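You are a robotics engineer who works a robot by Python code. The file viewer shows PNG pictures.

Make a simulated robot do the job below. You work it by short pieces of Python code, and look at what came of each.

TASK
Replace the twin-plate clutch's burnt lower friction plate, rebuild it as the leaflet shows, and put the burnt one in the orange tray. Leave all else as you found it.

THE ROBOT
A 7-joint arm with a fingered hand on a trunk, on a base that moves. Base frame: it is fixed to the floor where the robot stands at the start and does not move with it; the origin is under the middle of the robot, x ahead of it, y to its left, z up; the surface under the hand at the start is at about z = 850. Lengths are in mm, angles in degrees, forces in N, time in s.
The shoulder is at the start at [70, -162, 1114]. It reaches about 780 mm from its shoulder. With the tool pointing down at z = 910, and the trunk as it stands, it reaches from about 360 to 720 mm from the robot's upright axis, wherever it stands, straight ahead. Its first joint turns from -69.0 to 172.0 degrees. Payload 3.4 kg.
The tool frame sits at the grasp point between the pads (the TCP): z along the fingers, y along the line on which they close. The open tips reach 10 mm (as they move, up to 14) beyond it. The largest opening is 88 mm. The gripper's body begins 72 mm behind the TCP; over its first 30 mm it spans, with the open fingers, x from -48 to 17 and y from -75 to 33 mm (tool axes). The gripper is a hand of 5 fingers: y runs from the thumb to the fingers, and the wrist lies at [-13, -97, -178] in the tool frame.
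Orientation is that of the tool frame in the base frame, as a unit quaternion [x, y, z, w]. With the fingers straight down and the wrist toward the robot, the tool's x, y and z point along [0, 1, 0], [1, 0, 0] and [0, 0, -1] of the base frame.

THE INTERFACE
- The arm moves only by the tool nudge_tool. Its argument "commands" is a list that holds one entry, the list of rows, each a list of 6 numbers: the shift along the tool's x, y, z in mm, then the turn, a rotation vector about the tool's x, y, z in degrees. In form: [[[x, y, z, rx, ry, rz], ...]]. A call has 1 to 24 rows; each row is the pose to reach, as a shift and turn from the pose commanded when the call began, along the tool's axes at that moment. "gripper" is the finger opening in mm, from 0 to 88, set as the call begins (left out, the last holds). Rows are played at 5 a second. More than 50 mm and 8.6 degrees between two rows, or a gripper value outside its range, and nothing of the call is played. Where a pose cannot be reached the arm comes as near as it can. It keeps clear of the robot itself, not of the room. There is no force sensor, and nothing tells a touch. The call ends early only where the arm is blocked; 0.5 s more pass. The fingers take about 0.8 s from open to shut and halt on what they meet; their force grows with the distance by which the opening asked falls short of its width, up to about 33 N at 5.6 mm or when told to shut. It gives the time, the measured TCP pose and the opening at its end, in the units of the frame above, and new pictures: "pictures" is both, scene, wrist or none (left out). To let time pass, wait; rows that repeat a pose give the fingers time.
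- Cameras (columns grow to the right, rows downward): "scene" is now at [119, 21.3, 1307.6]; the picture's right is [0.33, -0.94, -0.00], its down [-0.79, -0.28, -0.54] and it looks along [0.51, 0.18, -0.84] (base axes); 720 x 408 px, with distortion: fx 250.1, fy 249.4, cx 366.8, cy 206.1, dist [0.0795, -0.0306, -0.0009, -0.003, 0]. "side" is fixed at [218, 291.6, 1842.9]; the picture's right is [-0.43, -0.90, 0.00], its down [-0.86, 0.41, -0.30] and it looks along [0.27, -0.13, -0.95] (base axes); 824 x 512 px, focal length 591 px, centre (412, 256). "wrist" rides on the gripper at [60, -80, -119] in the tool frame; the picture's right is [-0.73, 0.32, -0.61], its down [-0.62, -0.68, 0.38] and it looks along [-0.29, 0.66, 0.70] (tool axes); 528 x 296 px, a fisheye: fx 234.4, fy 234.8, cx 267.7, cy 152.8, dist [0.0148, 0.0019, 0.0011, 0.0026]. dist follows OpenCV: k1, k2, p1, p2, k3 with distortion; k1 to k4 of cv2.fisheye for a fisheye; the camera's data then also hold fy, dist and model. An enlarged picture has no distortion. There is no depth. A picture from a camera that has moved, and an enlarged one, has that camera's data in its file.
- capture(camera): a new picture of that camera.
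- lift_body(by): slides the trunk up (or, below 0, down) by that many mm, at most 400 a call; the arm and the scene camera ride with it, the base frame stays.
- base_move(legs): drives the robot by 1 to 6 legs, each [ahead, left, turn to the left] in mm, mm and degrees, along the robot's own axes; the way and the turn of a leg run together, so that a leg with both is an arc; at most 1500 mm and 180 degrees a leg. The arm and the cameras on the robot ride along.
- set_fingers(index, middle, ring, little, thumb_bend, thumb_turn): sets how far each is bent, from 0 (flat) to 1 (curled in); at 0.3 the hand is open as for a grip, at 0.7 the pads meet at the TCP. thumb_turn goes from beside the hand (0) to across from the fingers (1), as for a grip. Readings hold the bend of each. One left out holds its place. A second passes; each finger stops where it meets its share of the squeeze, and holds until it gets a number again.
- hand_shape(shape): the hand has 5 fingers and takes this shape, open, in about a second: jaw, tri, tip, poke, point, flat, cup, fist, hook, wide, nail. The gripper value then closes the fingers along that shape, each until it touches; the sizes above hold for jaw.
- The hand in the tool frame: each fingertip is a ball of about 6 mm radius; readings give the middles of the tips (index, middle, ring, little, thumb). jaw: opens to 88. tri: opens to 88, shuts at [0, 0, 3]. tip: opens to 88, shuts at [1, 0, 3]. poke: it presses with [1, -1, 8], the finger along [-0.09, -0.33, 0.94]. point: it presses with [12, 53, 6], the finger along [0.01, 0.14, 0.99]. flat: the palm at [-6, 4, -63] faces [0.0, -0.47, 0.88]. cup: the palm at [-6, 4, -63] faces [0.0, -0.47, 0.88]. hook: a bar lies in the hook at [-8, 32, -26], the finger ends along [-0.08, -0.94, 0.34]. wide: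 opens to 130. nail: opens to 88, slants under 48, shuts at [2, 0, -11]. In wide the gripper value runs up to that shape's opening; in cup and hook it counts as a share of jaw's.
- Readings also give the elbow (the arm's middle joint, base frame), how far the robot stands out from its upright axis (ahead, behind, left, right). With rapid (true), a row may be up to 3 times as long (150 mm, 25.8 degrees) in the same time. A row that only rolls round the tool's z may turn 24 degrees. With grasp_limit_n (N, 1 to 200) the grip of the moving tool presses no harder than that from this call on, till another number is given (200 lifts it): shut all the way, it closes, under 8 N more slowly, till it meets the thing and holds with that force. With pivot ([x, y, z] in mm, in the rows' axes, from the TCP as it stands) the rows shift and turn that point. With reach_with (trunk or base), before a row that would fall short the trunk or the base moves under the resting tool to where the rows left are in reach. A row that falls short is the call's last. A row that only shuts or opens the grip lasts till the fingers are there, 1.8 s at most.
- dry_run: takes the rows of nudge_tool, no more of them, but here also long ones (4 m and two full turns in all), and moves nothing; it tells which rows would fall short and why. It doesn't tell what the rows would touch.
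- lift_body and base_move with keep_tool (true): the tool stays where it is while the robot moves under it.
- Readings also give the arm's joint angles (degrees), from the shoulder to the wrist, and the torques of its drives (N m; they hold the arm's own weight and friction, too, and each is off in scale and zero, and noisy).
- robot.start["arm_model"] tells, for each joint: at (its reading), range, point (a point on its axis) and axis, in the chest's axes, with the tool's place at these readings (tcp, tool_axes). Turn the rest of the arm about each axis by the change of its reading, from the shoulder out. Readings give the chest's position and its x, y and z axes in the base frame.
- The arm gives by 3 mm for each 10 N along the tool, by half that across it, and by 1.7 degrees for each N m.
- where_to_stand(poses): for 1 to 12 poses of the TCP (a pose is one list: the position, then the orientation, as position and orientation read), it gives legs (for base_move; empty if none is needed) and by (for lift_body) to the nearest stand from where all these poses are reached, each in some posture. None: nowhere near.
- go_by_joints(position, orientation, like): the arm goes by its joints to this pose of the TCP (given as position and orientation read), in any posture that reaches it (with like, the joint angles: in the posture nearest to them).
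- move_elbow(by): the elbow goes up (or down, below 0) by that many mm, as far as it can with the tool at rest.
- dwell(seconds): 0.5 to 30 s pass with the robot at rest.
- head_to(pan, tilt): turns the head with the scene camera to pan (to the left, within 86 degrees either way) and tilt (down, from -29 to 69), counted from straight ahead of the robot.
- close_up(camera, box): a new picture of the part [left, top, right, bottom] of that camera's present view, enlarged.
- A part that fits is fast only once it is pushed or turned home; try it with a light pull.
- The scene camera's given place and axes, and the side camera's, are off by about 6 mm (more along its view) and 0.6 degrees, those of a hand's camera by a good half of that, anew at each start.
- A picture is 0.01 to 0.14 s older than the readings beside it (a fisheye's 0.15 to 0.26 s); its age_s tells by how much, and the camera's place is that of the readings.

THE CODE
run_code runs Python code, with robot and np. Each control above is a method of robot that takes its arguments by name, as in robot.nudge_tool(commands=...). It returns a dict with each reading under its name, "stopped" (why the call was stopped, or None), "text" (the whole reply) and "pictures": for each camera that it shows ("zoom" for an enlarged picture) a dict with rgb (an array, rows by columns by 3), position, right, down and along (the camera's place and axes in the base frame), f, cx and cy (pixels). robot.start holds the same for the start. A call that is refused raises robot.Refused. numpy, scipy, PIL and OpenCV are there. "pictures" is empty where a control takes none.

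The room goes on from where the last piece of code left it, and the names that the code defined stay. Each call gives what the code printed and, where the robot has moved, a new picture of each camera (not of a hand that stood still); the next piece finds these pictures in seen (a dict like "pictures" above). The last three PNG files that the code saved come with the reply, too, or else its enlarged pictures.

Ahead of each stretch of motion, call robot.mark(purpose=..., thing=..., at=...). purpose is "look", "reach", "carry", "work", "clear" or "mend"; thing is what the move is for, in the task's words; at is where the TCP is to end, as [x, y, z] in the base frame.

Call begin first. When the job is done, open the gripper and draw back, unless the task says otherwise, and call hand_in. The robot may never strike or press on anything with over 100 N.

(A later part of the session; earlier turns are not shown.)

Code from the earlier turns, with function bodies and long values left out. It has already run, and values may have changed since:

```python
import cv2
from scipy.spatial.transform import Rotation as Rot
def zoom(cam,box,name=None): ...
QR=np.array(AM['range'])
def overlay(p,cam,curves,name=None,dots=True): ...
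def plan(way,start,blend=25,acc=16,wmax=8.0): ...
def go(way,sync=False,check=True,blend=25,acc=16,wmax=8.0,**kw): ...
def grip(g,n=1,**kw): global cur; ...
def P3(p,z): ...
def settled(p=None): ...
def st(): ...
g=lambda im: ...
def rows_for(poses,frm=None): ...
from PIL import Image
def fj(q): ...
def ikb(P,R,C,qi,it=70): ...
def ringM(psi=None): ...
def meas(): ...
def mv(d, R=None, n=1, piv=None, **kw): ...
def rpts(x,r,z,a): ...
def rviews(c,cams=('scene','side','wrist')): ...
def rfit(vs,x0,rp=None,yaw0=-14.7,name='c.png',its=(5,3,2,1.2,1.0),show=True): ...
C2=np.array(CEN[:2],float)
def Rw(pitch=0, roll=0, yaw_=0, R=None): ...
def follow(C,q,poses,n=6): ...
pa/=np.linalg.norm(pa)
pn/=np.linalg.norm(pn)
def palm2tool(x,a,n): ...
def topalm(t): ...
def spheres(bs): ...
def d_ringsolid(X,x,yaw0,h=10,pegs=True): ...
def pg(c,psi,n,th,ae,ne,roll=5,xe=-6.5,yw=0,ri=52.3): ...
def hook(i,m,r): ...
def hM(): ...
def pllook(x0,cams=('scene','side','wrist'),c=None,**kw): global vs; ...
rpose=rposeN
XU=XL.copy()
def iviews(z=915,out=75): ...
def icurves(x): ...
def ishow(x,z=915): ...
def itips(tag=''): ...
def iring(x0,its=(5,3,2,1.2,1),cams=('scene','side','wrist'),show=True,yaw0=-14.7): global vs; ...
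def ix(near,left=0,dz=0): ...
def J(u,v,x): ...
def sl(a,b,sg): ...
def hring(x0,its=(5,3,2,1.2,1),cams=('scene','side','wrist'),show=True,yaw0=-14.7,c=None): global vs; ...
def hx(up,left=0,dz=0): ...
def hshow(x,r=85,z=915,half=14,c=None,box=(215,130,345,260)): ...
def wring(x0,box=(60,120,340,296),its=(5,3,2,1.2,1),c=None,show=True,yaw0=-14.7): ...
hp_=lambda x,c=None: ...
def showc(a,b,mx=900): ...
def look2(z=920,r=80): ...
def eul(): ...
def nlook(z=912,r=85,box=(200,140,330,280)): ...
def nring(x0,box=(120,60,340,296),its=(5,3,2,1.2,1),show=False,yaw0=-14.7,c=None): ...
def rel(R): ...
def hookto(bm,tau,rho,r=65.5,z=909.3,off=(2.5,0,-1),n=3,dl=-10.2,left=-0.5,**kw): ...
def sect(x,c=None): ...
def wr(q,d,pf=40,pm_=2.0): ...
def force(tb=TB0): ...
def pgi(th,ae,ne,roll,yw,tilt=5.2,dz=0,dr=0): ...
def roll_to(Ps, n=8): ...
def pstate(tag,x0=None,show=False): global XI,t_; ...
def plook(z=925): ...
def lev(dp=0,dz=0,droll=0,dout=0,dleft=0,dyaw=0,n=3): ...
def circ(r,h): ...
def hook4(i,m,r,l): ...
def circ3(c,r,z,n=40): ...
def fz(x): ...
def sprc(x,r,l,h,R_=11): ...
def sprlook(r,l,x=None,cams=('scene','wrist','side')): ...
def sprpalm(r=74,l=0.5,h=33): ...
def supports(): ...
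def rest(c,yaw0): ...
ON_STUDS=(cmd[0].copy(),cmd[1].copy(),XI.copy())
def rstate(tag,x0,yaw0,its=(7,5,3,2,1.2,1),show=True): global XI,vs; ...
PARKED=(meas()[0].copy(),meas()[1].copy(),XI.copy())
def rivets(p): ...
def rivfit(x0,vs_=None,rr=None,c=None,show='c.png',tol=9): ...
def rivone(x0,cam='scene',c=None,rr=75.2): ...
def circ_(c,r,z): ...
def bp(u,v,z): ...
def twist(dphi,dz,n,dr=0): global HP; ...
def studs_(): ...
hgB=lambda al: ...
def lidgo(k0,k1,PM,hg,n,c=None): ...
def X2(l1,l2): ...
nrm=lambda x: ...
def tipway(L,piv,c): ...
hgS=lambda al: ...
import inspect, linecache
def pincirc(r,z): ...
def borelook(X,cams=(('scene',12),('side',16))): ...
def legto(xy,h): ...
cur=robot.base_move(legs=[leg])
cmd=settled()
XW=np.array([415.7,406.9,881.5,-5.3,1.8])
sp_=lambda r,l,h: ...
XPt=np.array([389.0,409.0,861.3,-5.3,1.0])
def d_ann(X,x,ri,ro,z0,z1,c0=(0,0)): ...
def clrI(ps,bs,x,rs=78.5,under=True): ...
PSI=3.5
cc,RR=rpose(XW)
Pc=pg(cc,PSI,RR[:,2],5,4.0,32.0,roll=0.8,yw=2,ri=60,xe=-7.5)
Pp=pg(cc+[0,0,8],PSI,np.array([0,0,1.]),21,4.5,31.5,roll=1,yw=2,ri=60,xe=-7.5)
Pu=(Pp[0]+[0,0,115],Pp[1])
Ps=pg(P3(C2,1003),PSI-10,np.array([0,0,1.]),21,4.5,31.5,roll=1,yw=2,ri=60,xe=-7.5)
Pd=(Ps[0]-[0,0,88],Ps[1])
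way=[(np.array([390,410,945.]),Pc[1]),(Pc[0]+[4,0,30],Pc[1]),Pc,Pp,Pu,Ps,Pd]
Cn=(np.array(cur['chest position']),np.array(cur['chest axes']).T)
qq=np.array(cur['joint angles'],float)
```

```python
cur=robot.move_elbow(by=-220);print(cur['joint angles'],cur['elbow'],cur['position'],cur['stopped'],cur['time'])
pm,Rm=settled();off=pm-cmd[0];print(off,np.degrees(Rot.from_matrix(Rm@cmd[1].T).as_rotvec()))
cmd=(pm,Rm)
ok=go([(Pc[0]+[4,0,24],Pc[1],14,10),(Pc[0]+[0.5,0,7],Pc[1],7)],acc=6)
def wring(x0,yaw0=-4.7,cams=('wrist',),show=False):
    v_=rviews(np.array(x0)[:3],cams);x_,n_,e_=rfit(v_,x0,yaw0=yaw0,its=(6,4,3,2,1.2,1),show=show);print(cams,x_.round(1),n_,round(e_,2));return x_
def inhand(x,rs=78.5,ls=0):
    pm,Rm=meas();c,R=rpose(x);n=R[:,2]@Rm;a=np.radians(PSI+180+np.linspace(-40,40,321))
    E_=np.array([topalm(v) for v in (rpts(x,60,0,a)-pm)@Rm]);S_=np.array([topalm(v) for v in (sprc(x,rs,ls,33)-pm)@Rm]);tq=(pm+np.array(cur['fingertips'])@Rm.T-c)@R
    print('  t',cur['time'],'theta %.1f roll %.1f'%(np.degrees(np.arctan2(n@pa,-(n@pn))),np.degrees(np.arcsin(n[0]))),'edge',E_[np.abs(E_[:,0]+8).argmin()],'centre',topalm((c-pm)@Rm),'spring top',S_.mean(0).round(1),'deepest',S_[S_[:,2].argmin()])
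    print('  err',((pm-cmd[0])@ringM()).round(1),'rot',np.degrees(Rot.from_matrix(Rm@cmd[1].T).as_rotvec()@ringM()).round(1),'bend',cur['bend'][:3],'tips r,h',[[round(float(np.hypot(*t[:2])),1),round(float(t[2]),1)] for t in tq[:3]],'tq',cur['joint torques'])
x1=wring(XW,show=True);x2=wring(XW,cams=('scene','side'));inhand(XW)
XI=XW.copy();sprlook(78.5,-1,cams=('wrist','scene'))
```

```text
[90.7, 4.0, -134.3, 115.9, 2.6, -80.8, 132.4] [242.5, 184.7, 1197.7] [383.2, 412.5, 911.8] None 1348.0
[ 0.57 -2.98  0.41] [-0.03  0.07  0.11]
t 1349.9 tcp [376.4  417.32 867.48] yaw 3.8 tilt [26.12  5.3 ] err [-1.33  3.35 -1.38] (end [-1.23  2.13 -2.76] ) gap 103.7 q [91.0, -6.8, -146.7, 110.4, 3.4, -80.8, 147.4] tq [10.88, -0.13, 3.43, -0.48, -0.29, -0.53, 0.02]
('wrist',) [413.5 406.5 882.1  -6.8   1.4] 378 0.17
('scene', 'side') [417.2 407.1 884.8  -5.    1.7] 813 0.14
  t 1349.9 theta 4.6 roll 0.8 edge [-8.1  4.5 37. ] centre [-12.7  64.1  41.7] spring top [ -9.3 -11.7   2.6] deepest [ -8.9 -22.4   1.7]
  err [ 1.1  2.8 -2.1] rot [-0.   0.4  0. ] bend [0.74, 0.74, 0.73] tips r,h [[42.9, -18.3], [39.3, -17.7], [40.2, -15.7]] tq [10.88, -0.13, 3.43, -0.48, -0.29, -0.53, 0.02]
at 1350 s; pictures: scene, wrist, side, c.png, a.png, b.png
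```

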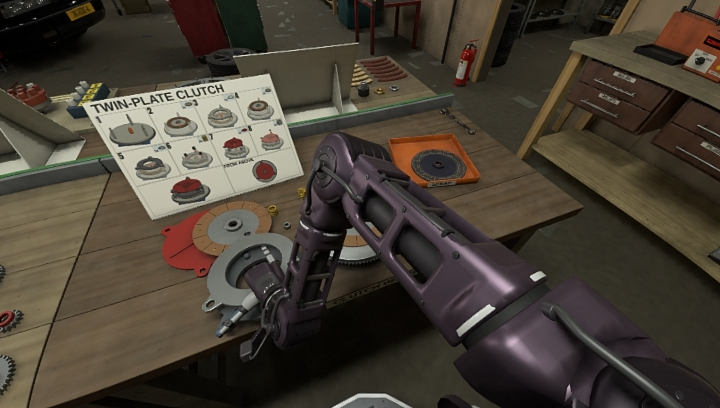

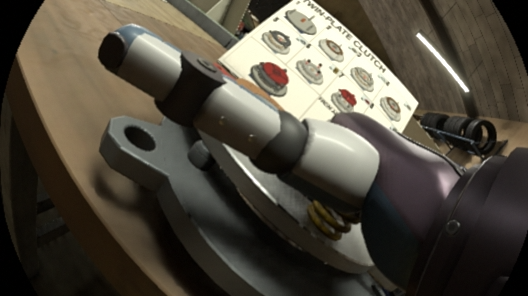

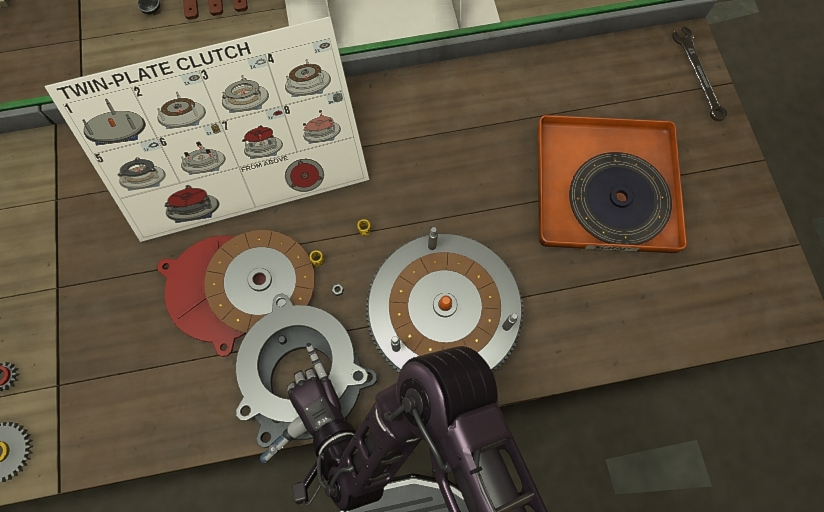

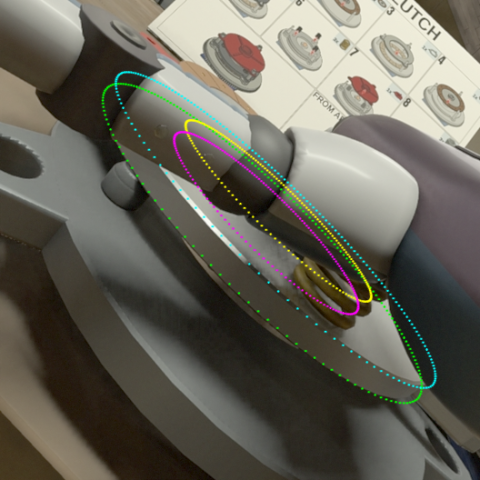

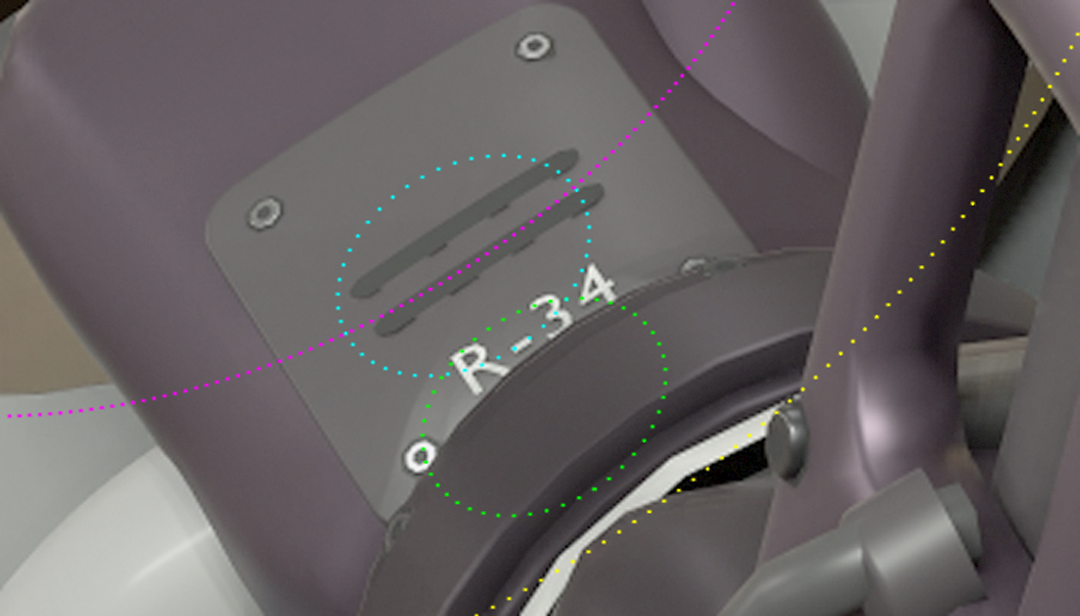

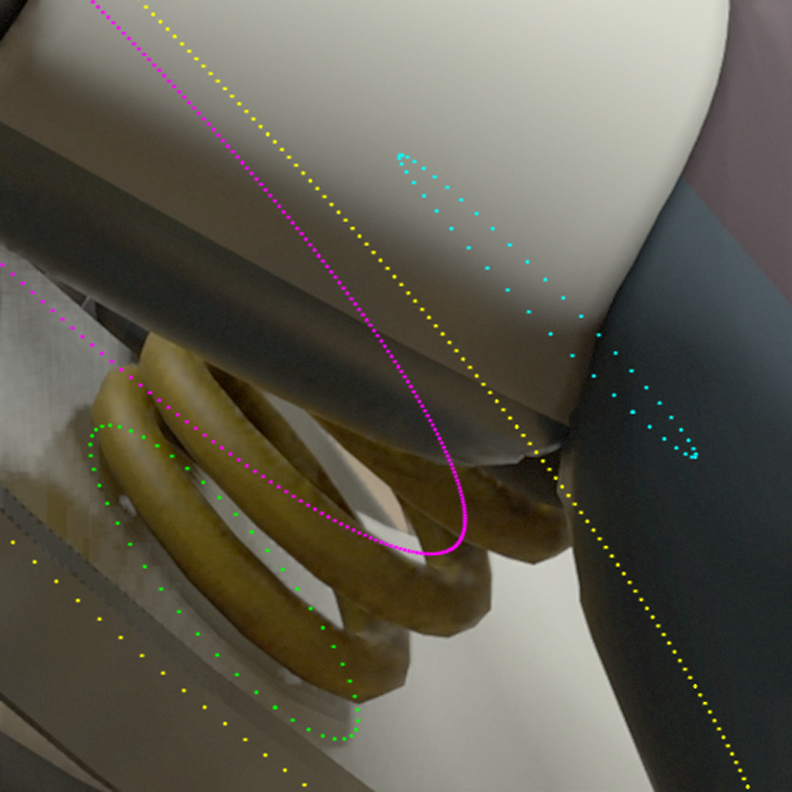

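```python
print(cur['elbow'],[ (j['range']) for j in robot.start['arm_model']['joints']] if 'joints' in robot.start['arm_model'] else robot.start['arm_model'].keys())
ps=plan([(w[0],w[1],20,5) for w in (Pc,Pp,Pu,Ps,Pd)],cmd,wmax=5);print(len(ps))
sub=ps[::int(np.ceil(len(ps)/23))]+[ps[-1]]
print(robot.dry_run(commands=[rows_for(sub,cmd)])['text'])
ps=plan([(w[0],w[1],20,5) for w in (Pc,Pp)],cmd,wmax=2);print(len(ps))
print(robot.dry_run(commands=[rows_for(ps[:24],cmd)])['text'])
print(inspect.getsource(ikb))
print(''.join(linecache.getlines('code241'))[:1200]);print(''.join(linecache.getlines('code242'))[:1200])
```

```text
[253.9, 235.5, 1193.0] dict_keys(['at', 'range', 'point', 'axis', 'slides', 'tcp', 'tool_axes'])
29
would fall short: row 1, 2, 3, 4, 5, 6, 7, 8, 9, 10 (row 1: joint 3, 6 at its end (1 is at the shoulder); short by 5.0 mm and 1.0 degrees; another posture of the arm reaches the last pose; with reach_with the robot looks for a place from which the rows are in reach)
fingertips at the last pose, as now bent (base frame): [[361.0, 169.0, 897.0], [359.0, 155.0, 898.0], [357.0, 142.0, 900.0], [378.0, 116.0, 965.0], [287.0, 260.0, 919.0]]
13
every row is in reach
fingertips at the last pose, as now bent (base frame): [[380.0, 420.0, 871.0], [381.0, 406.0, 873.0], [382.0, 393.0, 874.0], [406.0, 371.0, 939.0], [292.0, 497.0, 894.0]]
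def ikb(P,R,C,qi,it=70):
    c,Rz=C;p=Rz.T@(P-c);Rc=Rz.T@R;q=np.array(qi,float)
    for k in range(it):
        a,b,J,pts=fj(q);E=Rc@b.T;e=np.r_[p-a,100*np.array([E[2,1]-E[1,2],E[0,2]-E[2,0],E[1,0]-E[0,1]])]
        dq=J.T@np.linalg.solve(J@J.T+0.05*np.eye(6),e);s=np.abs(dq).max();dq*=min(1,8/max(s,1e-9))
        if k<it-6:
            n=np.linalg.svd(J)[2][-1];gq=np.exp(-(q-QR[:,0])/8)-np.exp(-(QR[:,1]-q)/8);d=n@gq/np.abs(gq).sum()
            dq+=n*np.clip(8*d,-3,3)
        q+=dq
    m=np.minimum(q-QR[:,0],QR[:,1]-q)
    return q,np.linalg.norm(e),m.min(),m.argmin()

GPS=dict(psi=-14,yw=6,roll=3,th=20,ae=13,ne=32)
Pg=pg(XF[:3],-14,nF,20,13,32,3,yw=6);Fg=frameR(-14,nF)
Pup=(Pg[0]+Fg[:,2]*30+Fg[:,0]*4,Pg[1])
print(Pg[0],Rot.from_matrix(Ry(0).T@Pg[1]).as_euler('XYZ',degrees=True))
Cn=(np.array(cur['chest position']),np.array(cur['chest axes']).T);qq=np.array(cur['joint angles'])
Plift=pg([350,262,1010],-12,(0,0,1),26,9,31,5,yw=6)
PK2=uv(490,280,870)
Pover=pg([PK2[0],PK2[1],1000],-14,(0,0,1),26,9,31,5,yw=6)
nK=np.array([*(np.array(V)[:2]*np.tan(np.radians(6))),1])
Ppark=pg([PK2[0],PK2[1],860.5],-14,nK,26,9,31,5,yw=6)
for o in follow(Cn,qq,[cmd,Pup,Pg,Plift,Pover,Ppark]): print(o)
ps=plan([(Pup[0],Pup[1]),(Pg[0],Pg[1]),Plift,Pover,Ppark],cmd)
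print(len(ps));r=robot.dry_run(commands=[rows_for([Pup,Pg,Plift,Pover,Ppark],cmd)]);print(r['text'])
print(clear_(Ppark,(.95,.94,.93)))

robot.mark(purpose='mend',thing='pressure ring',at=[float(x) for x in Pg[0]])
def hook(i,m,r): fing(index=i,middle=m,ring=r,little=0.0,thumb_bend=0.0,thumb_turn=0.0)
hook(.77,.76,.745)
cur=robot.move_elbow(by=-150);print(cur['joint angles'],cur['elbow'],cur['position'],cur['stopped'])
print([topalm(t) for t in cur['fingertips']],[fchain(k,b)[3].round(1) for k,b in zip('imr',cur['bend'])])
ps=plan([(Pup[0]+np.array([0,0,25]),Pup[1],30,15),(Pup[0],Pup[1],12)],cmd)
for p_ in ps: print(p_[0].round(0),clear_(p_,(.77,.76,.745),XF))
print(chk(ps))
at 1350 s; pictures: scene, wrist, side
```

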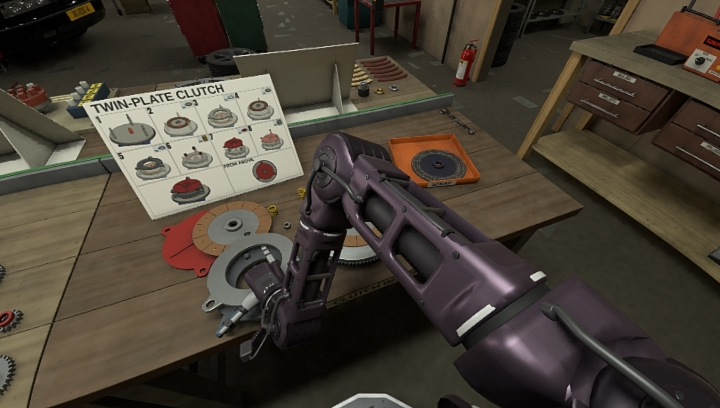

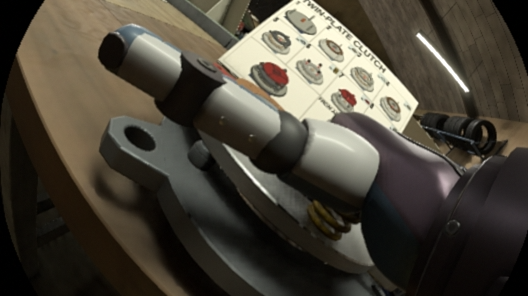

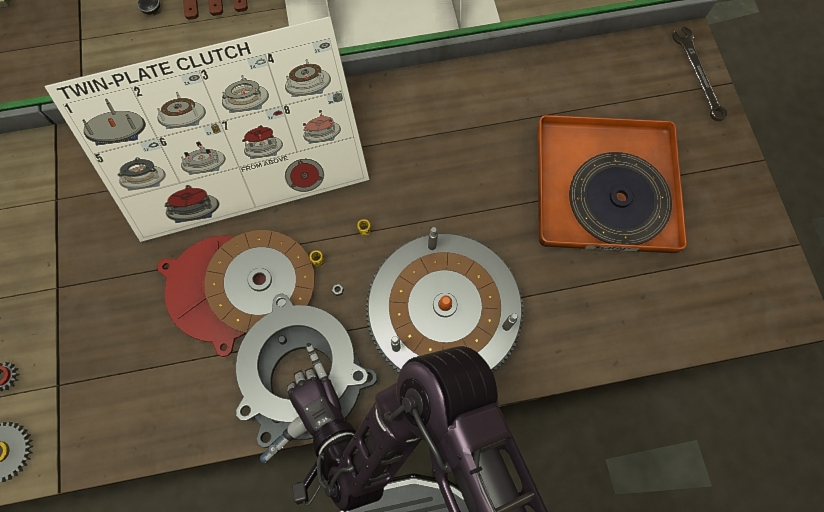

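```python
print(QR.T)
def selfm(P,R,C,q,N=60,sg=None):
    c,Rz=C;p=Rz.T@(P-c);Rc=Rz.T@R;q=np.array(q,float);out=[];n0=None
    for s in range(N):
        for k in range(25 if s==0 else 4):
            a,b,J,pts=fj(q);E=Rc@b.T;e=np.r_[p-a,100*np.array([E[2,1]-E[1,2],E[0,2]-E[2,0],E[1,0]-E[0,1]])]
            dq=J.T@np.linalg.solve(J@J.T+0.05*np.eye(6),e);dq*=min(1,8/max(np.abs(dq).max(),1e-9));q+=dq
        out.append((q.copy(),c+Rz@fj(q)[3][3]));n=np.linalg.svd(J)[2][-1]
        n*=np.sign(n@n0) if n0 is not None else -np.sign(n[0]);n0=n;q+=5*n
    return out
Cn=(np.array(cur['chest position']),np.array(cur['chest axes']).T);qq=np.array(cur['joint angles'],float)
for nm,P_ in (('now',cmd),('+50',(cmd[0]+[7,0,45],cmd[1])),('+50,-8',(cmd[0]+[7,0,45],Rw(pitch=8))),('+50,-15',(cmd[0]+[7,0,45],Rw(pitch=15))),('0,-8',(cmd[0]+[7,0,10],Rw(pitch=8))),('+100',(cmd[0]+[7,0,100],cmd[1]))):
    o=selfm(*P_,Cn,qq,N=50);print(nm,'min q6',min(x[0][5] for x in o).round(1))
    if nm in('now','+50,-8'):
        for x in o[::5]: print('   ',x[0].round(0),x[1].round(0))
```

```text
[[ -66.  -23. -147.    2. -164.  -81. -172.]
 [ 170.  147.  147.  144.  164.   81.  172.]]
now min q6 -81.2
    [  91.   -6. -147.  111.    3.  -81.  148.] [ 253.  234. 1194.]
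    [  83.    4. -135.  111.   -3.  -81.  132.] [ 239.  183. 1152.]
    [  72.   13. -122.  111.   -9.  -79.  116.] [ 212.  148. 1103.]
    [  60.   18. -108.  111.  -14.  -76.  101.] [ 178.  130. 1054.]
    [ 48.  20. -93. 111. -18. -72.  87.] [ 138.  129. 1008.]
    [ 35.  19. -78. 111. -21. -68.  73.] [ 96. 144. 967.]
    [ 22.  15. -64. 111. -22. -62.  58.] [ 54. 174. 934.]
    [ 11.   8. -51. 111. -22. -57.  42.] [ 15. 218. 912.]
    [  2.  -1. -39. 111. -20. -51.  25.] [-16. 273. 904.]
    [ -5. -11. -29. 111. -16. -47.   7.] [-37. 330. 910.]
+50 min q6 -80.9
+50,-8 min q6 -78.5
    [ 103.   -4. -141.  115.   15.  -69.  143.] [ 249.  223. 1256.]
    [  93.    6. -130.  115.   12.  -73.  127.] [ 242.  173. 1208.]
    [  81.   14. -117.  115.    9.  -76.  111.] [ 224.  140. 1153.]
    [  69.   18. -103.  115.    5.  -78.   95.] [ 198.  125. 1096.]
    [ 55.  19. -88. 115.   1. -78.  81.] [ 167.  127. 1041.]
    [ 42.  17. -74. 115.  -3. -78.  66.] [132. 145. 993.]
    [ 30.  12. -60. 115.  -7. -77.  50.] [ 95. 180. 952.]
    [ 19.   4. -47. 115. -10. -75.  34.] [ 58. 230. 925.]
    [  9.  -6. -36. 115. -13. -71.  17.] [ 27. 292. 914.]
    [  2. -19. -26. 115. -15. -67.   0.] [  5. 359. 924.]
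+50,-15 min q6 -82.9
0,-8 min q6 -74.3
+100 min q6 -83.9
at 1350 s; pictures: none, as the robot has not moved
```

```python
robot.mark(purpose='reach',thing='intermediate ring (elbow down for the lift)',at=Pc[0].round(0).tolist())
mv([-2,-1,5],Rw(pitch=7),n=3)
cur=robot.move_elbow(by=-255);print(cur['joint angles'],cur['elbow'],cur['position'],cur['stopped'],cur['time'])
pm,Rm=settled();print(pm-cmd[0],np.degrees(Rot.from_matrix(Rm@cmd[1].T).as_rotvec()))
ps=plan([(w[0],w[1],20,5) for w in (Pc,Pp,Pu,Ps,Pd)],cmd,wmax=5);print(len(ps))
sub=ps[::int(np.ceil(len(ps)/23))]+[ps[-1]]
print(robot.dry_run(commands=[rows_for(sub,cmd)])['text'])
inhand(XW)
```

```text
[28.3, 15.1, -66.0, 111.0, -12.2, -69.8, 57.6] [81.8, 169.9, 950.0] [377.7, 415.4, 872.9] None 1353.1
[-2.04  1.01 -1.42] [ 0.12 -0.02 -0.07]
31
every row is in reach
fingertips at the last pose, as now bent (base frame): [[361.0, 169.0, 897.0], [359.0, 155.0, 898.0], [358.0, 142.0, 900.0], [378.0, 116.0, 965.0], [287.0, 260.0, 919.0]]
  t 1353.1 theta -2.0 roll 1.2 edge [-8.   1.9 45.6] centre [-10.6  61.8  43.4] spring top [ -7.5 -18.   13.3] deepest [-10.   -7.1  12.8]
  err [ 2.   1.8 -1.2] rot [-0.2  0.  -0. ] bend [0.74, 0.74, 0.73] tips r,h [[41.6, -12.0], [38.6, -11.5], [39.9, -9.6]] tq [8.47, -2.02, 3.14, 3.44, -0.43, 0.42, 0.04]
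at 1353 s; pictures: scene, wrist, side
```

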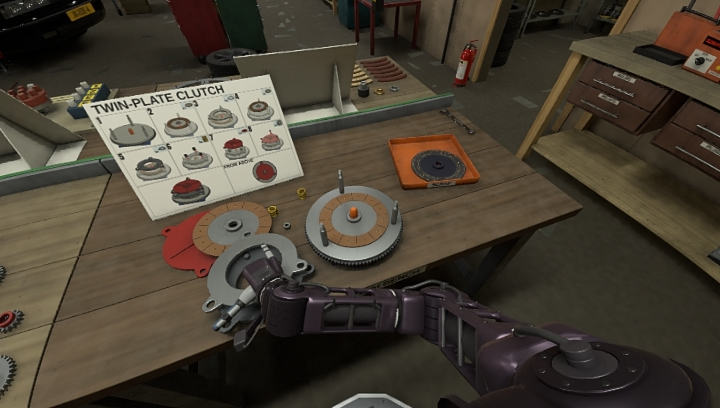

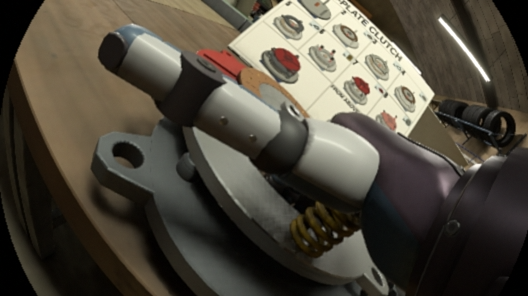

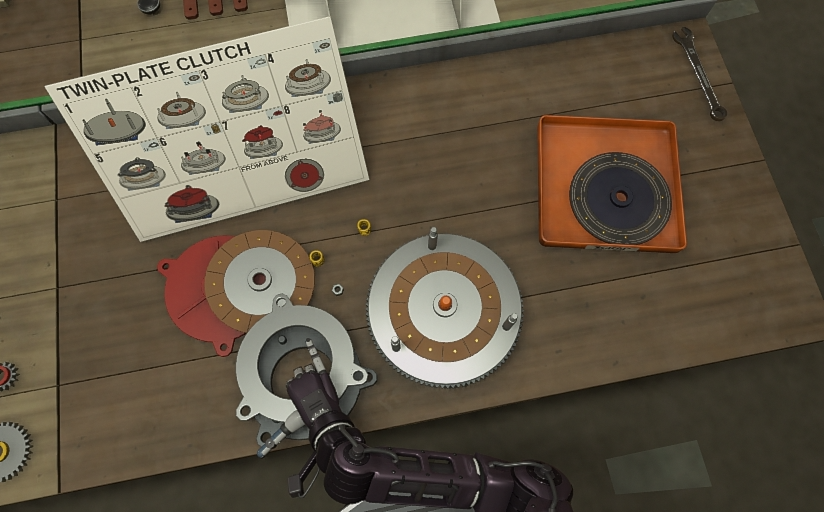

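```python
ok=go([(Pc[0]+[1.2,-1,5.0],Pc[1],4)],acc=4,wmax=3)
inhand(XW)
v_=rviews(XW[:3],('wrist',))
p=zoom('wrist',[180,130,400,296]);a_=np.linspace(0,2*np.pi,500)
for nm,dz in (('a.png',0),('b.png',3)):
    x_=XW+[0,0,dz,0,0]
    im=overlay(dict(p,rgb=g(p['rgb'])),'wrist',[rpts(x_,95,0,a_),rpts(x_,94.3,7.3,a_),sprc(x_,78.5,-1,8)]);Image.fromarray(cv2.resize(im,None,fx=1.6,fy=1.6,interpolation=cv2.INTER_CUBIC)).save(nm)
```

```text
t 1355.2 tcp [376.46 413.75 865.85] yaw 3.5 tilt [26.42  5.41] err [-1.98  0.78 -1.01] (end [-2.43  1.13 -1.66] ) gap 103.7 q [24.5, 16.3, -67.1, 109.8, -23.0, -62.8, 62.2] tq [6.97, -2.66, 3.09, 3.31, -0.46, 0.38, 0.03]
  t 1355.2 theta 4.9 roll 1.1 edge [-8.1  5.  35.6] centre [-9.7 64.7 40.8] spring top [ -6.3 -10.8   1.2] deepest [-10.2 -20.8   0.2]
  err [ 2.1  1.1 -1.3] rot [-0.3  0.1 -0.1] bend [0.74, 0.74, 0.73] tips r,h [[42.2, -19.5], [39.6, -19.0], [41.3, -17.0]] tq [6.97, -2.66, 3.09, 3.31, -0.46, 0.38, 0.03]
at 1355 s; pictures: scene, wrist, side, a.png, b.png
```

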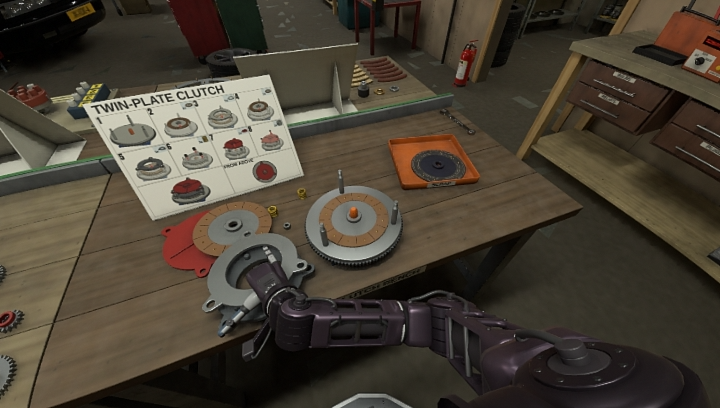

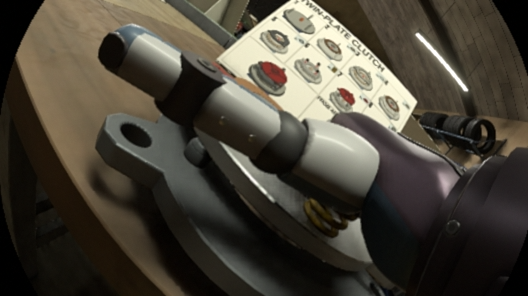

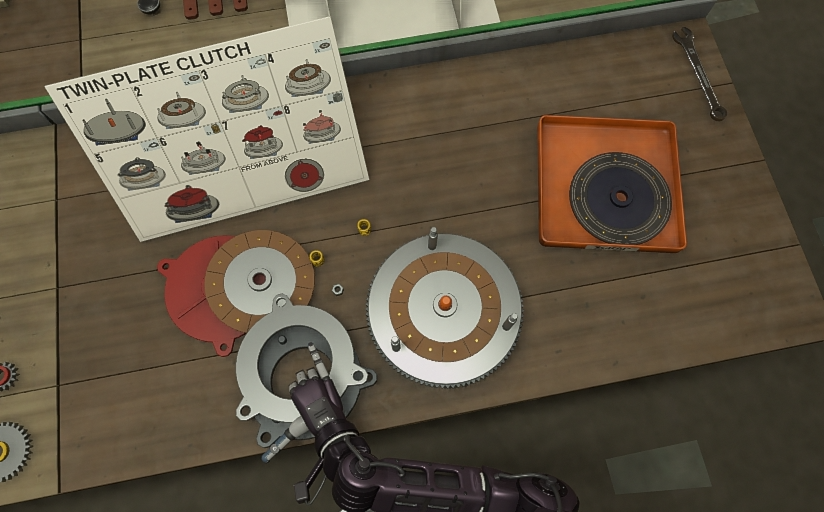

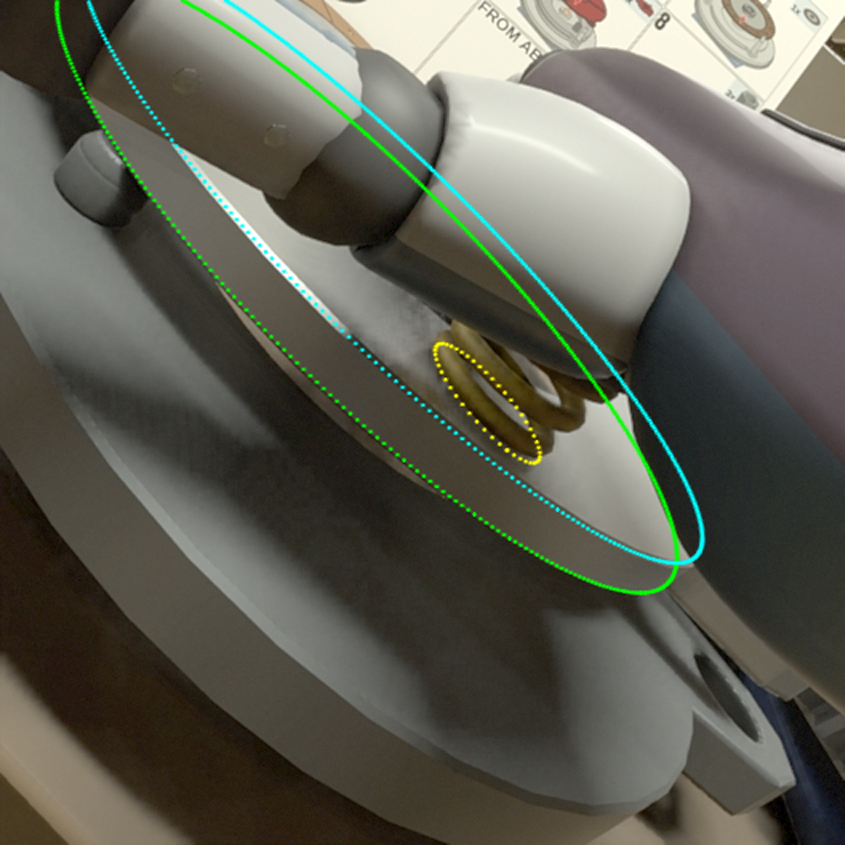

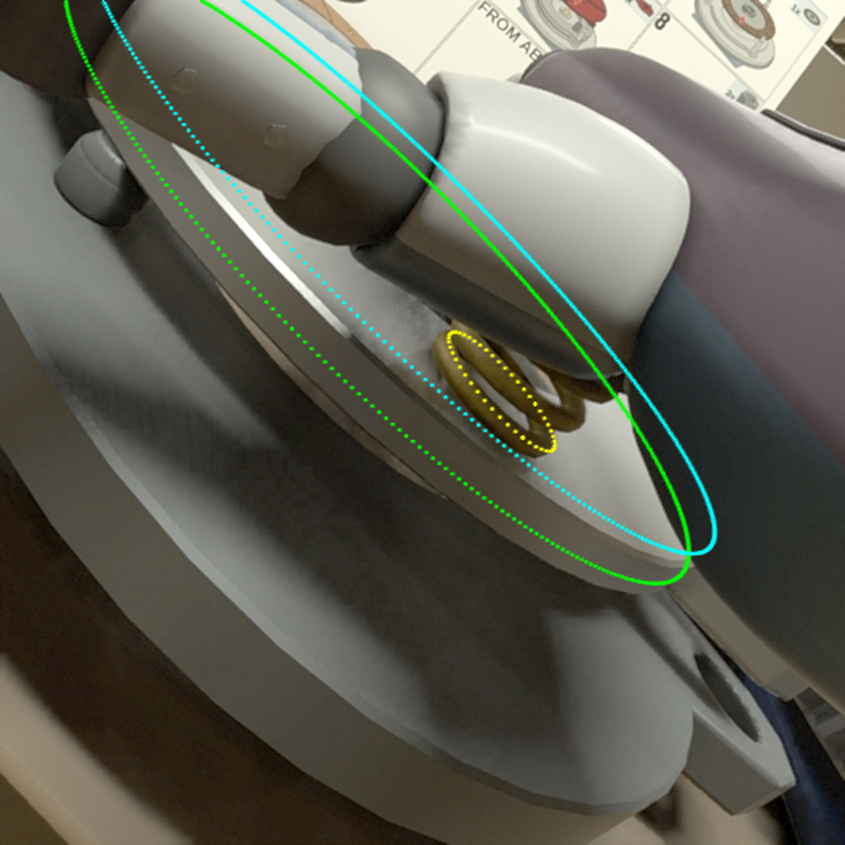

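```python
mv([0,0.6,-4.5],n=2)
inhand(XW)
hook(.87,.865,.85)
inhand(XW)
def wlook(x_,rs=78.5,ls=-1,nm='a.png'):
    p=zoom('wrist',[180,130,400,296]);a_=np.linspace(0,2*np.pi,500)
    im=overlay(dict(p,rgb=g(p['rgb'])),'wrist',[rpts(x_,95,0,a_),rpts(x_,94.3,7.3,a_),sprc(x_,rs,ls,8)]);Image.fromarray(cv2.resize(im,None,fx=1.6,fy=1.6,interpolation=cv2.INTER_CUBIC)).save(nm)
wlook(XW)
```

```text
t 1355.9 theta 5.0 roll 1.1 edge [-7.9  5.6 32.9] centre [-11.   65.3  38. ] spring top [ -7.6 -10.2  -1.7] deepest [ -7.2 -21.   -2.6]
  err [2.7 2.  0.5] rot [-0.3  0.  -0.1] bend [0.74, 0.74, 0.73] tips r,h [[42.9, -22.3], [39.9, -21.8], [41.2, -19.8]] tq [6.45, -1.46, 2.56, 3.21, -0.02, 0.1, -0.04]
1357.2 bend [0.84, 0.86, 0.85, 0.0, 0.0, 0.04] tips [[2.2, -12.9, -19.7], [-8.1, -12.0, -25.2], [-21.2, -12.6, -26.5], [90.0, -39.0, -76.2]] None
  t 1357.2 theta 4.8 roll 1.1 edge [-8.   5.6 32.5] centre [-10.7  65.3  37.4] spring top [ -7.3 -10.3  -1.9] deepest [ -6.9 -21.1  -2.8]
  err [2.8 1.7 0. ] rot [-0.3  0.2 -0.1] bend [0.84, 0.86, 0.85] tips r,h [[60.4, -13.4], [61.2, -8.5], [63.2, -8.0]] tq [6.09, -1.81, 2.5, 3.01, -0.15, 0.18, 0.01]
at 1357 s; pictures: scene, wrist, side, a.png
```

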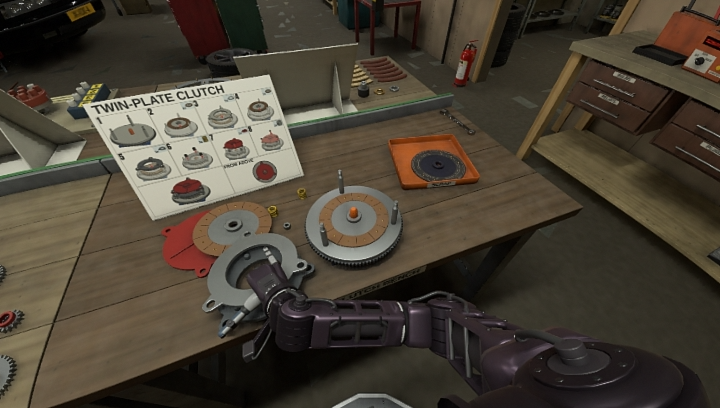

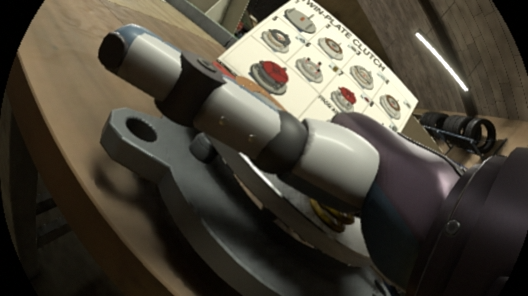

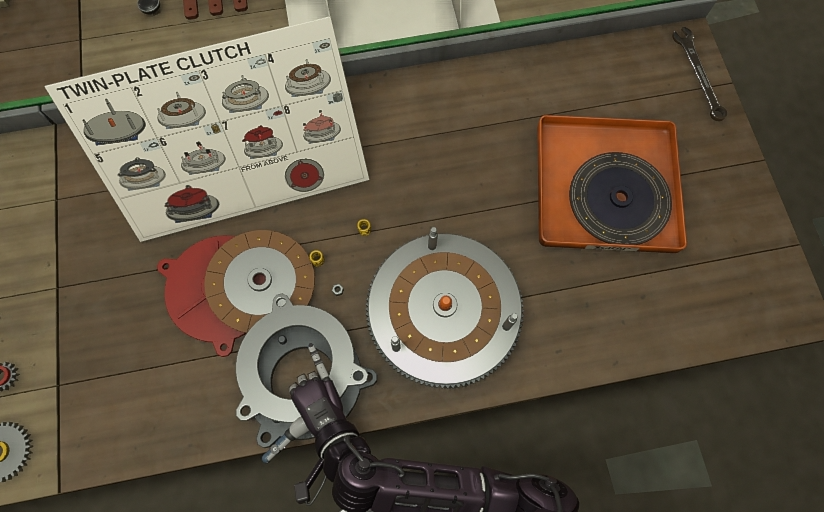

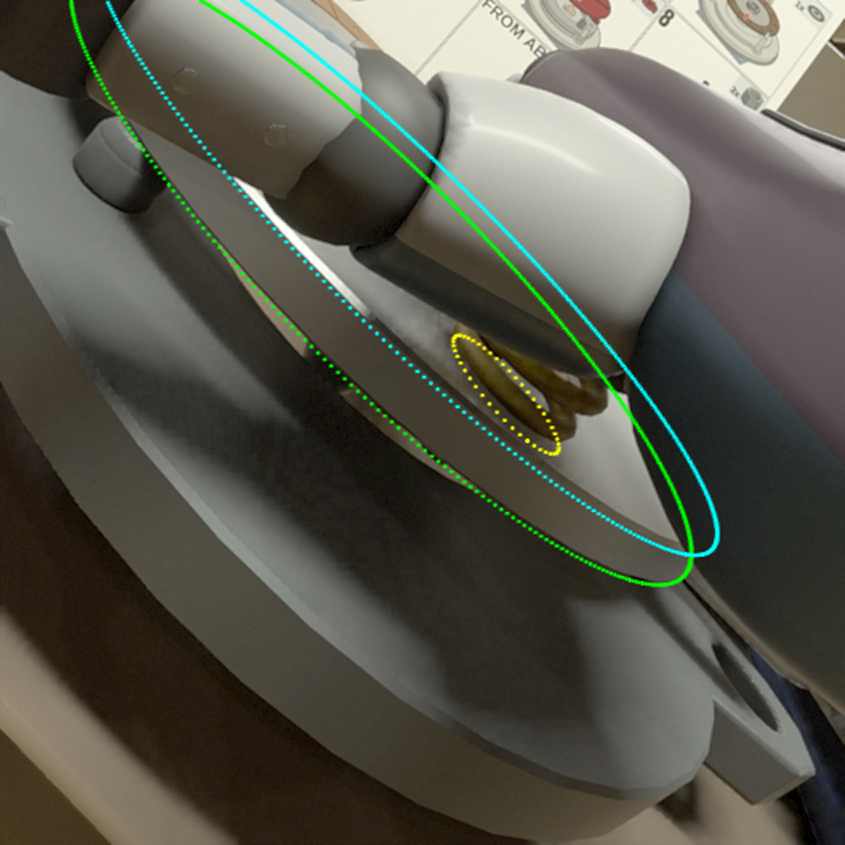

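```python
hook(.96,.96,.95)
cur=robot.dwell(seconds=0.5)
x2=wring(XW+[1.4,.45,3.3,0,0],cams=('scene','side'));BIAS=np.array([1.4,.45,3.3,0.2,-0.1]);XI=x2-BIAS
inhand(XI);wlook(XI)
```

```text
1358.5 bend [0.91, 0.92, 0.91, 0.0, 0.0, 0.04] tips [[4.9, -13.2, -34.0], [-6.4, -14.6, -34.2], [-19.3, -17.6, -36.5], [90.0, -39.0, -76.2]] None
('scene', 'side') [416.6 406.9 885.8  -4.2   1.8] 799 0.14
  t 1359.0 theta 3.6 roll 1.1 edge [-7.9  3.3 30.5] centre [-10.2  63.1  34.3] spring top [ -6.6 -13.3  -3.6] deepest [-11.9 -22.7  -4.3]
  err [ 1.3  0.8 -2. ] rot [-0.2  0.5  0.1] bend [0.91, 0.92, 0.91] tips r,h [[66.3, -3.2], [65.9, -4.0], [70.2, -3.8]] tq [8.31, -3.33, 4.17, 4.85, -1.11, 0.63, -0.01]
at 1359 s; pictures: scene, wrist, side, a.png
```

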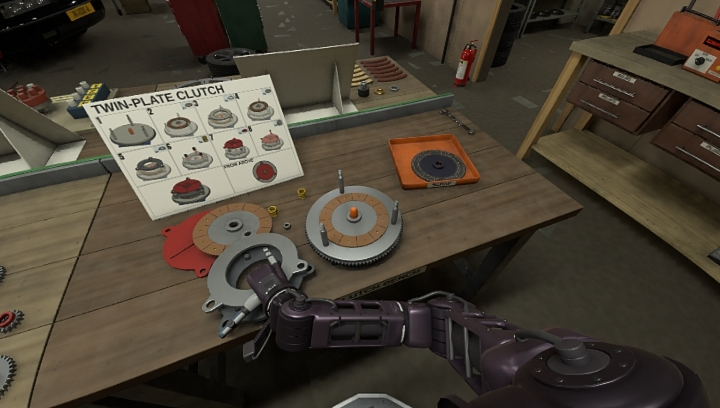

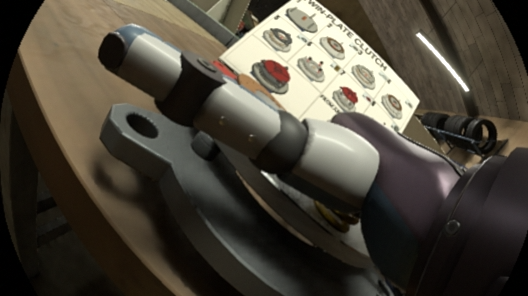

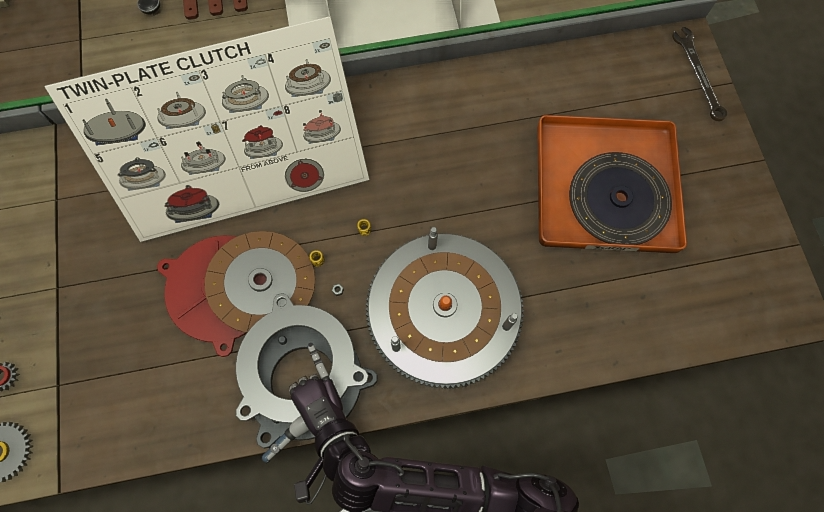

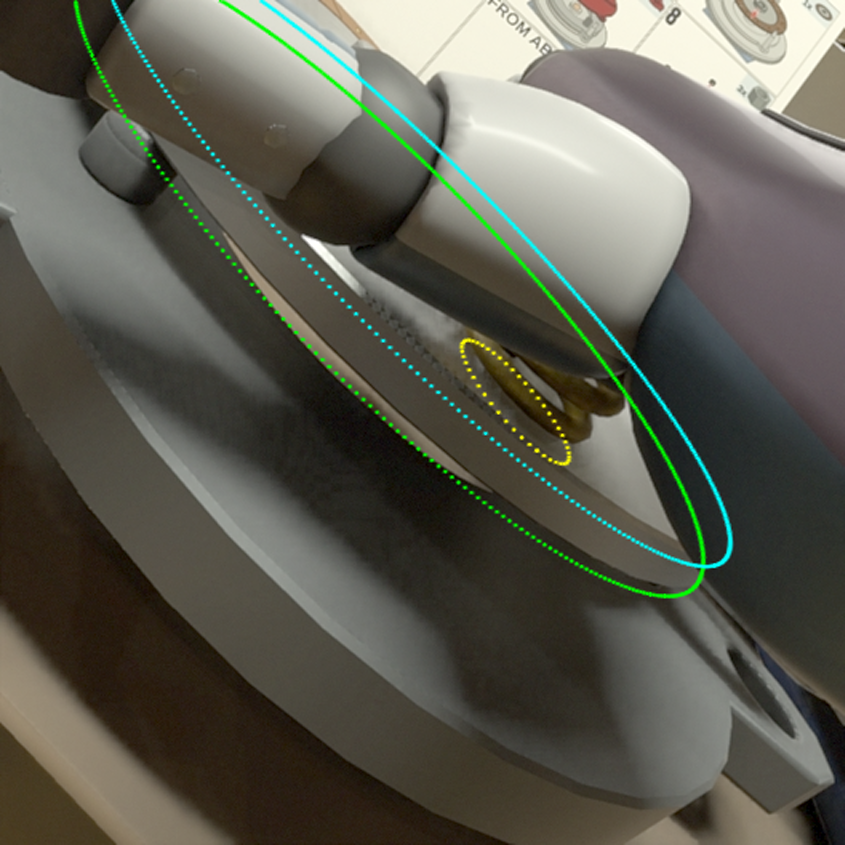

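```python
robot.mark(purpose='carry',thing='intermediate ring (back onto its studs)',at=Pd[0].round(0).tolist())
PV=palm2tool(-8,8,29)
def ilook(x0,yaw0=-4.7,bias=None,w=True,show=False):
    global XI
    bias=BIAS if bias is None else bias
    XI=wring(np.array(x0)+bias,yaw0=yaw0,cams=('scene','side'),show=show)-bias;inhand(XI)
    if w: wlook(XI)
lev(9,4,dout=0.5,dleft=0.5,n=4)
ilook(XI+[0,0,3,0,0])
```

```text
('scene', 'side') [416.2 406.3 891.1  -0.3   2.2] 790 0.15
  t 1360.1 theta 7.9 roll 0.8 edge [-8.   4.  31.3] centre [-12.7  63.2  39.4] spring top [ -8.8 -10.2  -4. ] deepest [-11.3 -20.6  -5.5]
  err [ 2.7  1.9 -3.8] rot [-0.3  1.3  0.2] bend [0.91, 0.92, 0.91] tips r,h [[67.9, -3.3], [67.8, -3.1], [70.3, -3.8]] tq [9.97, -4.07, 5.03, 7.34, -1.91, 1.26, 0.13]
at 1360 s; pictures: scene, wrist, side, a.png
```

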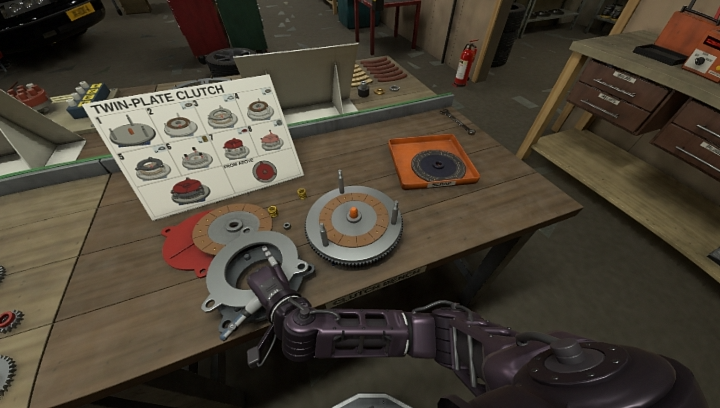

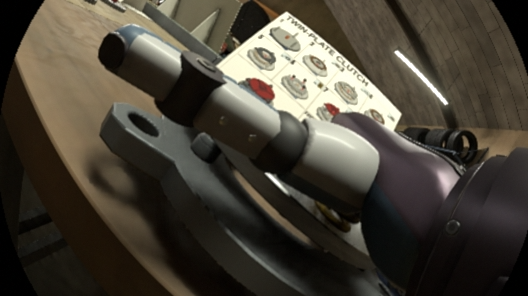

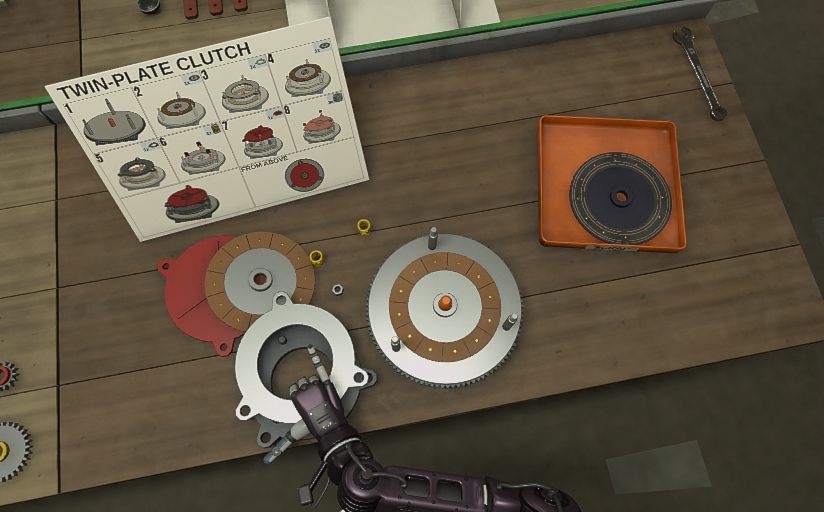

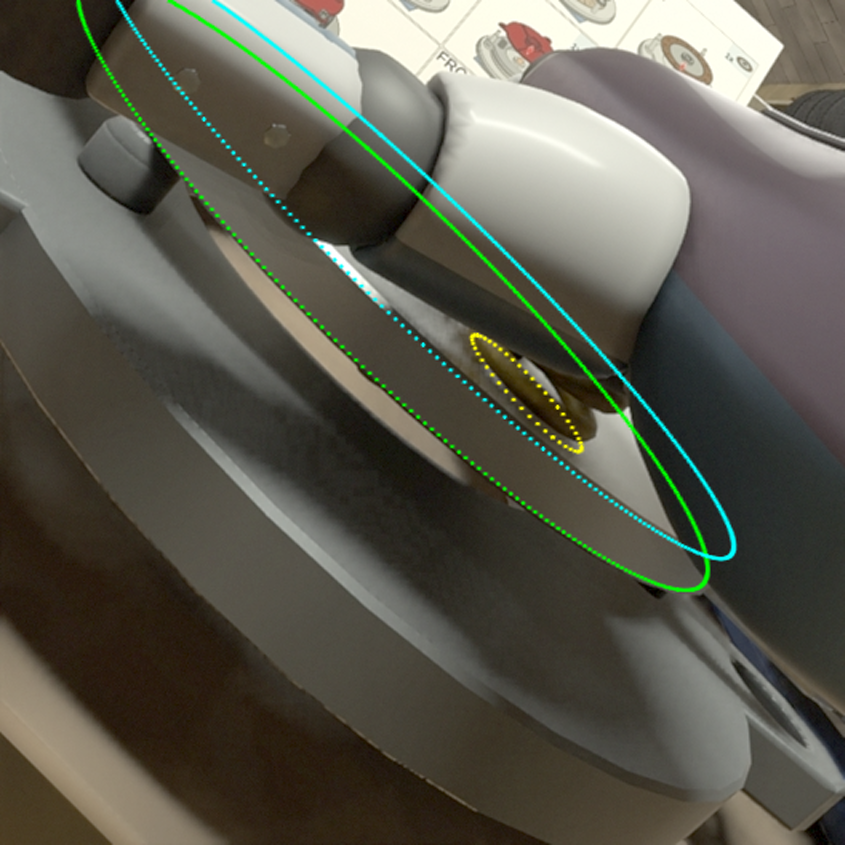

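```python
lev(1.5,11,dout=0,dleft=0,droll=-1.2,n=4)
ilook(XI+[0,0,9,0,-1],show=True)
XU=pllook(XU,('scene','side'),its=(7,5,3,2,1.2,1),name='b.png',c=XU[:2])
```

```text
('scene', 'side') [416.2 399.2 900.1  -0.3   7. ] 760 0.16
  t 1361.3 theta 9.4 roll -5.0 edge [-8.   2.4 31.2] centre [-18.7  60.5  41.8] spring top [-18.4 -11.7  -3.9] deepest [-15.1 -21.8  -5.8]
  err [ 0.8  1.2 -4.6] rot [-0.6  0.7 -0.1] bend [0.91, 0.92, 0.91] tips r,h [[67.2, -4.6], [66.0, -3.2], [69.2, -3.2]] tq [11.7, -5.55, 5.64, 8.0, -2.56, 1.45, -0.06]
plate [   573.7    410.8    869.8    -64.5 -25419.  155257.3] 528 0.15
 centre [ -1.   -0.7 869.8] tilt 9.3 dir 89.9 hi [ 63.5  62.3 884.5] lo [-65.1 -63.9 855. ]
 tips (r, h) [[224.3, 24.1], [224.8, 25.9], [228.1, 26.4], [292.4, 32.0]] in tool [-23.8 147.1 121.1] [-0.12  0.59 -0.79]
at 1361 s; pictures: scene, wrist, side, c.png, a.png, b.png
```

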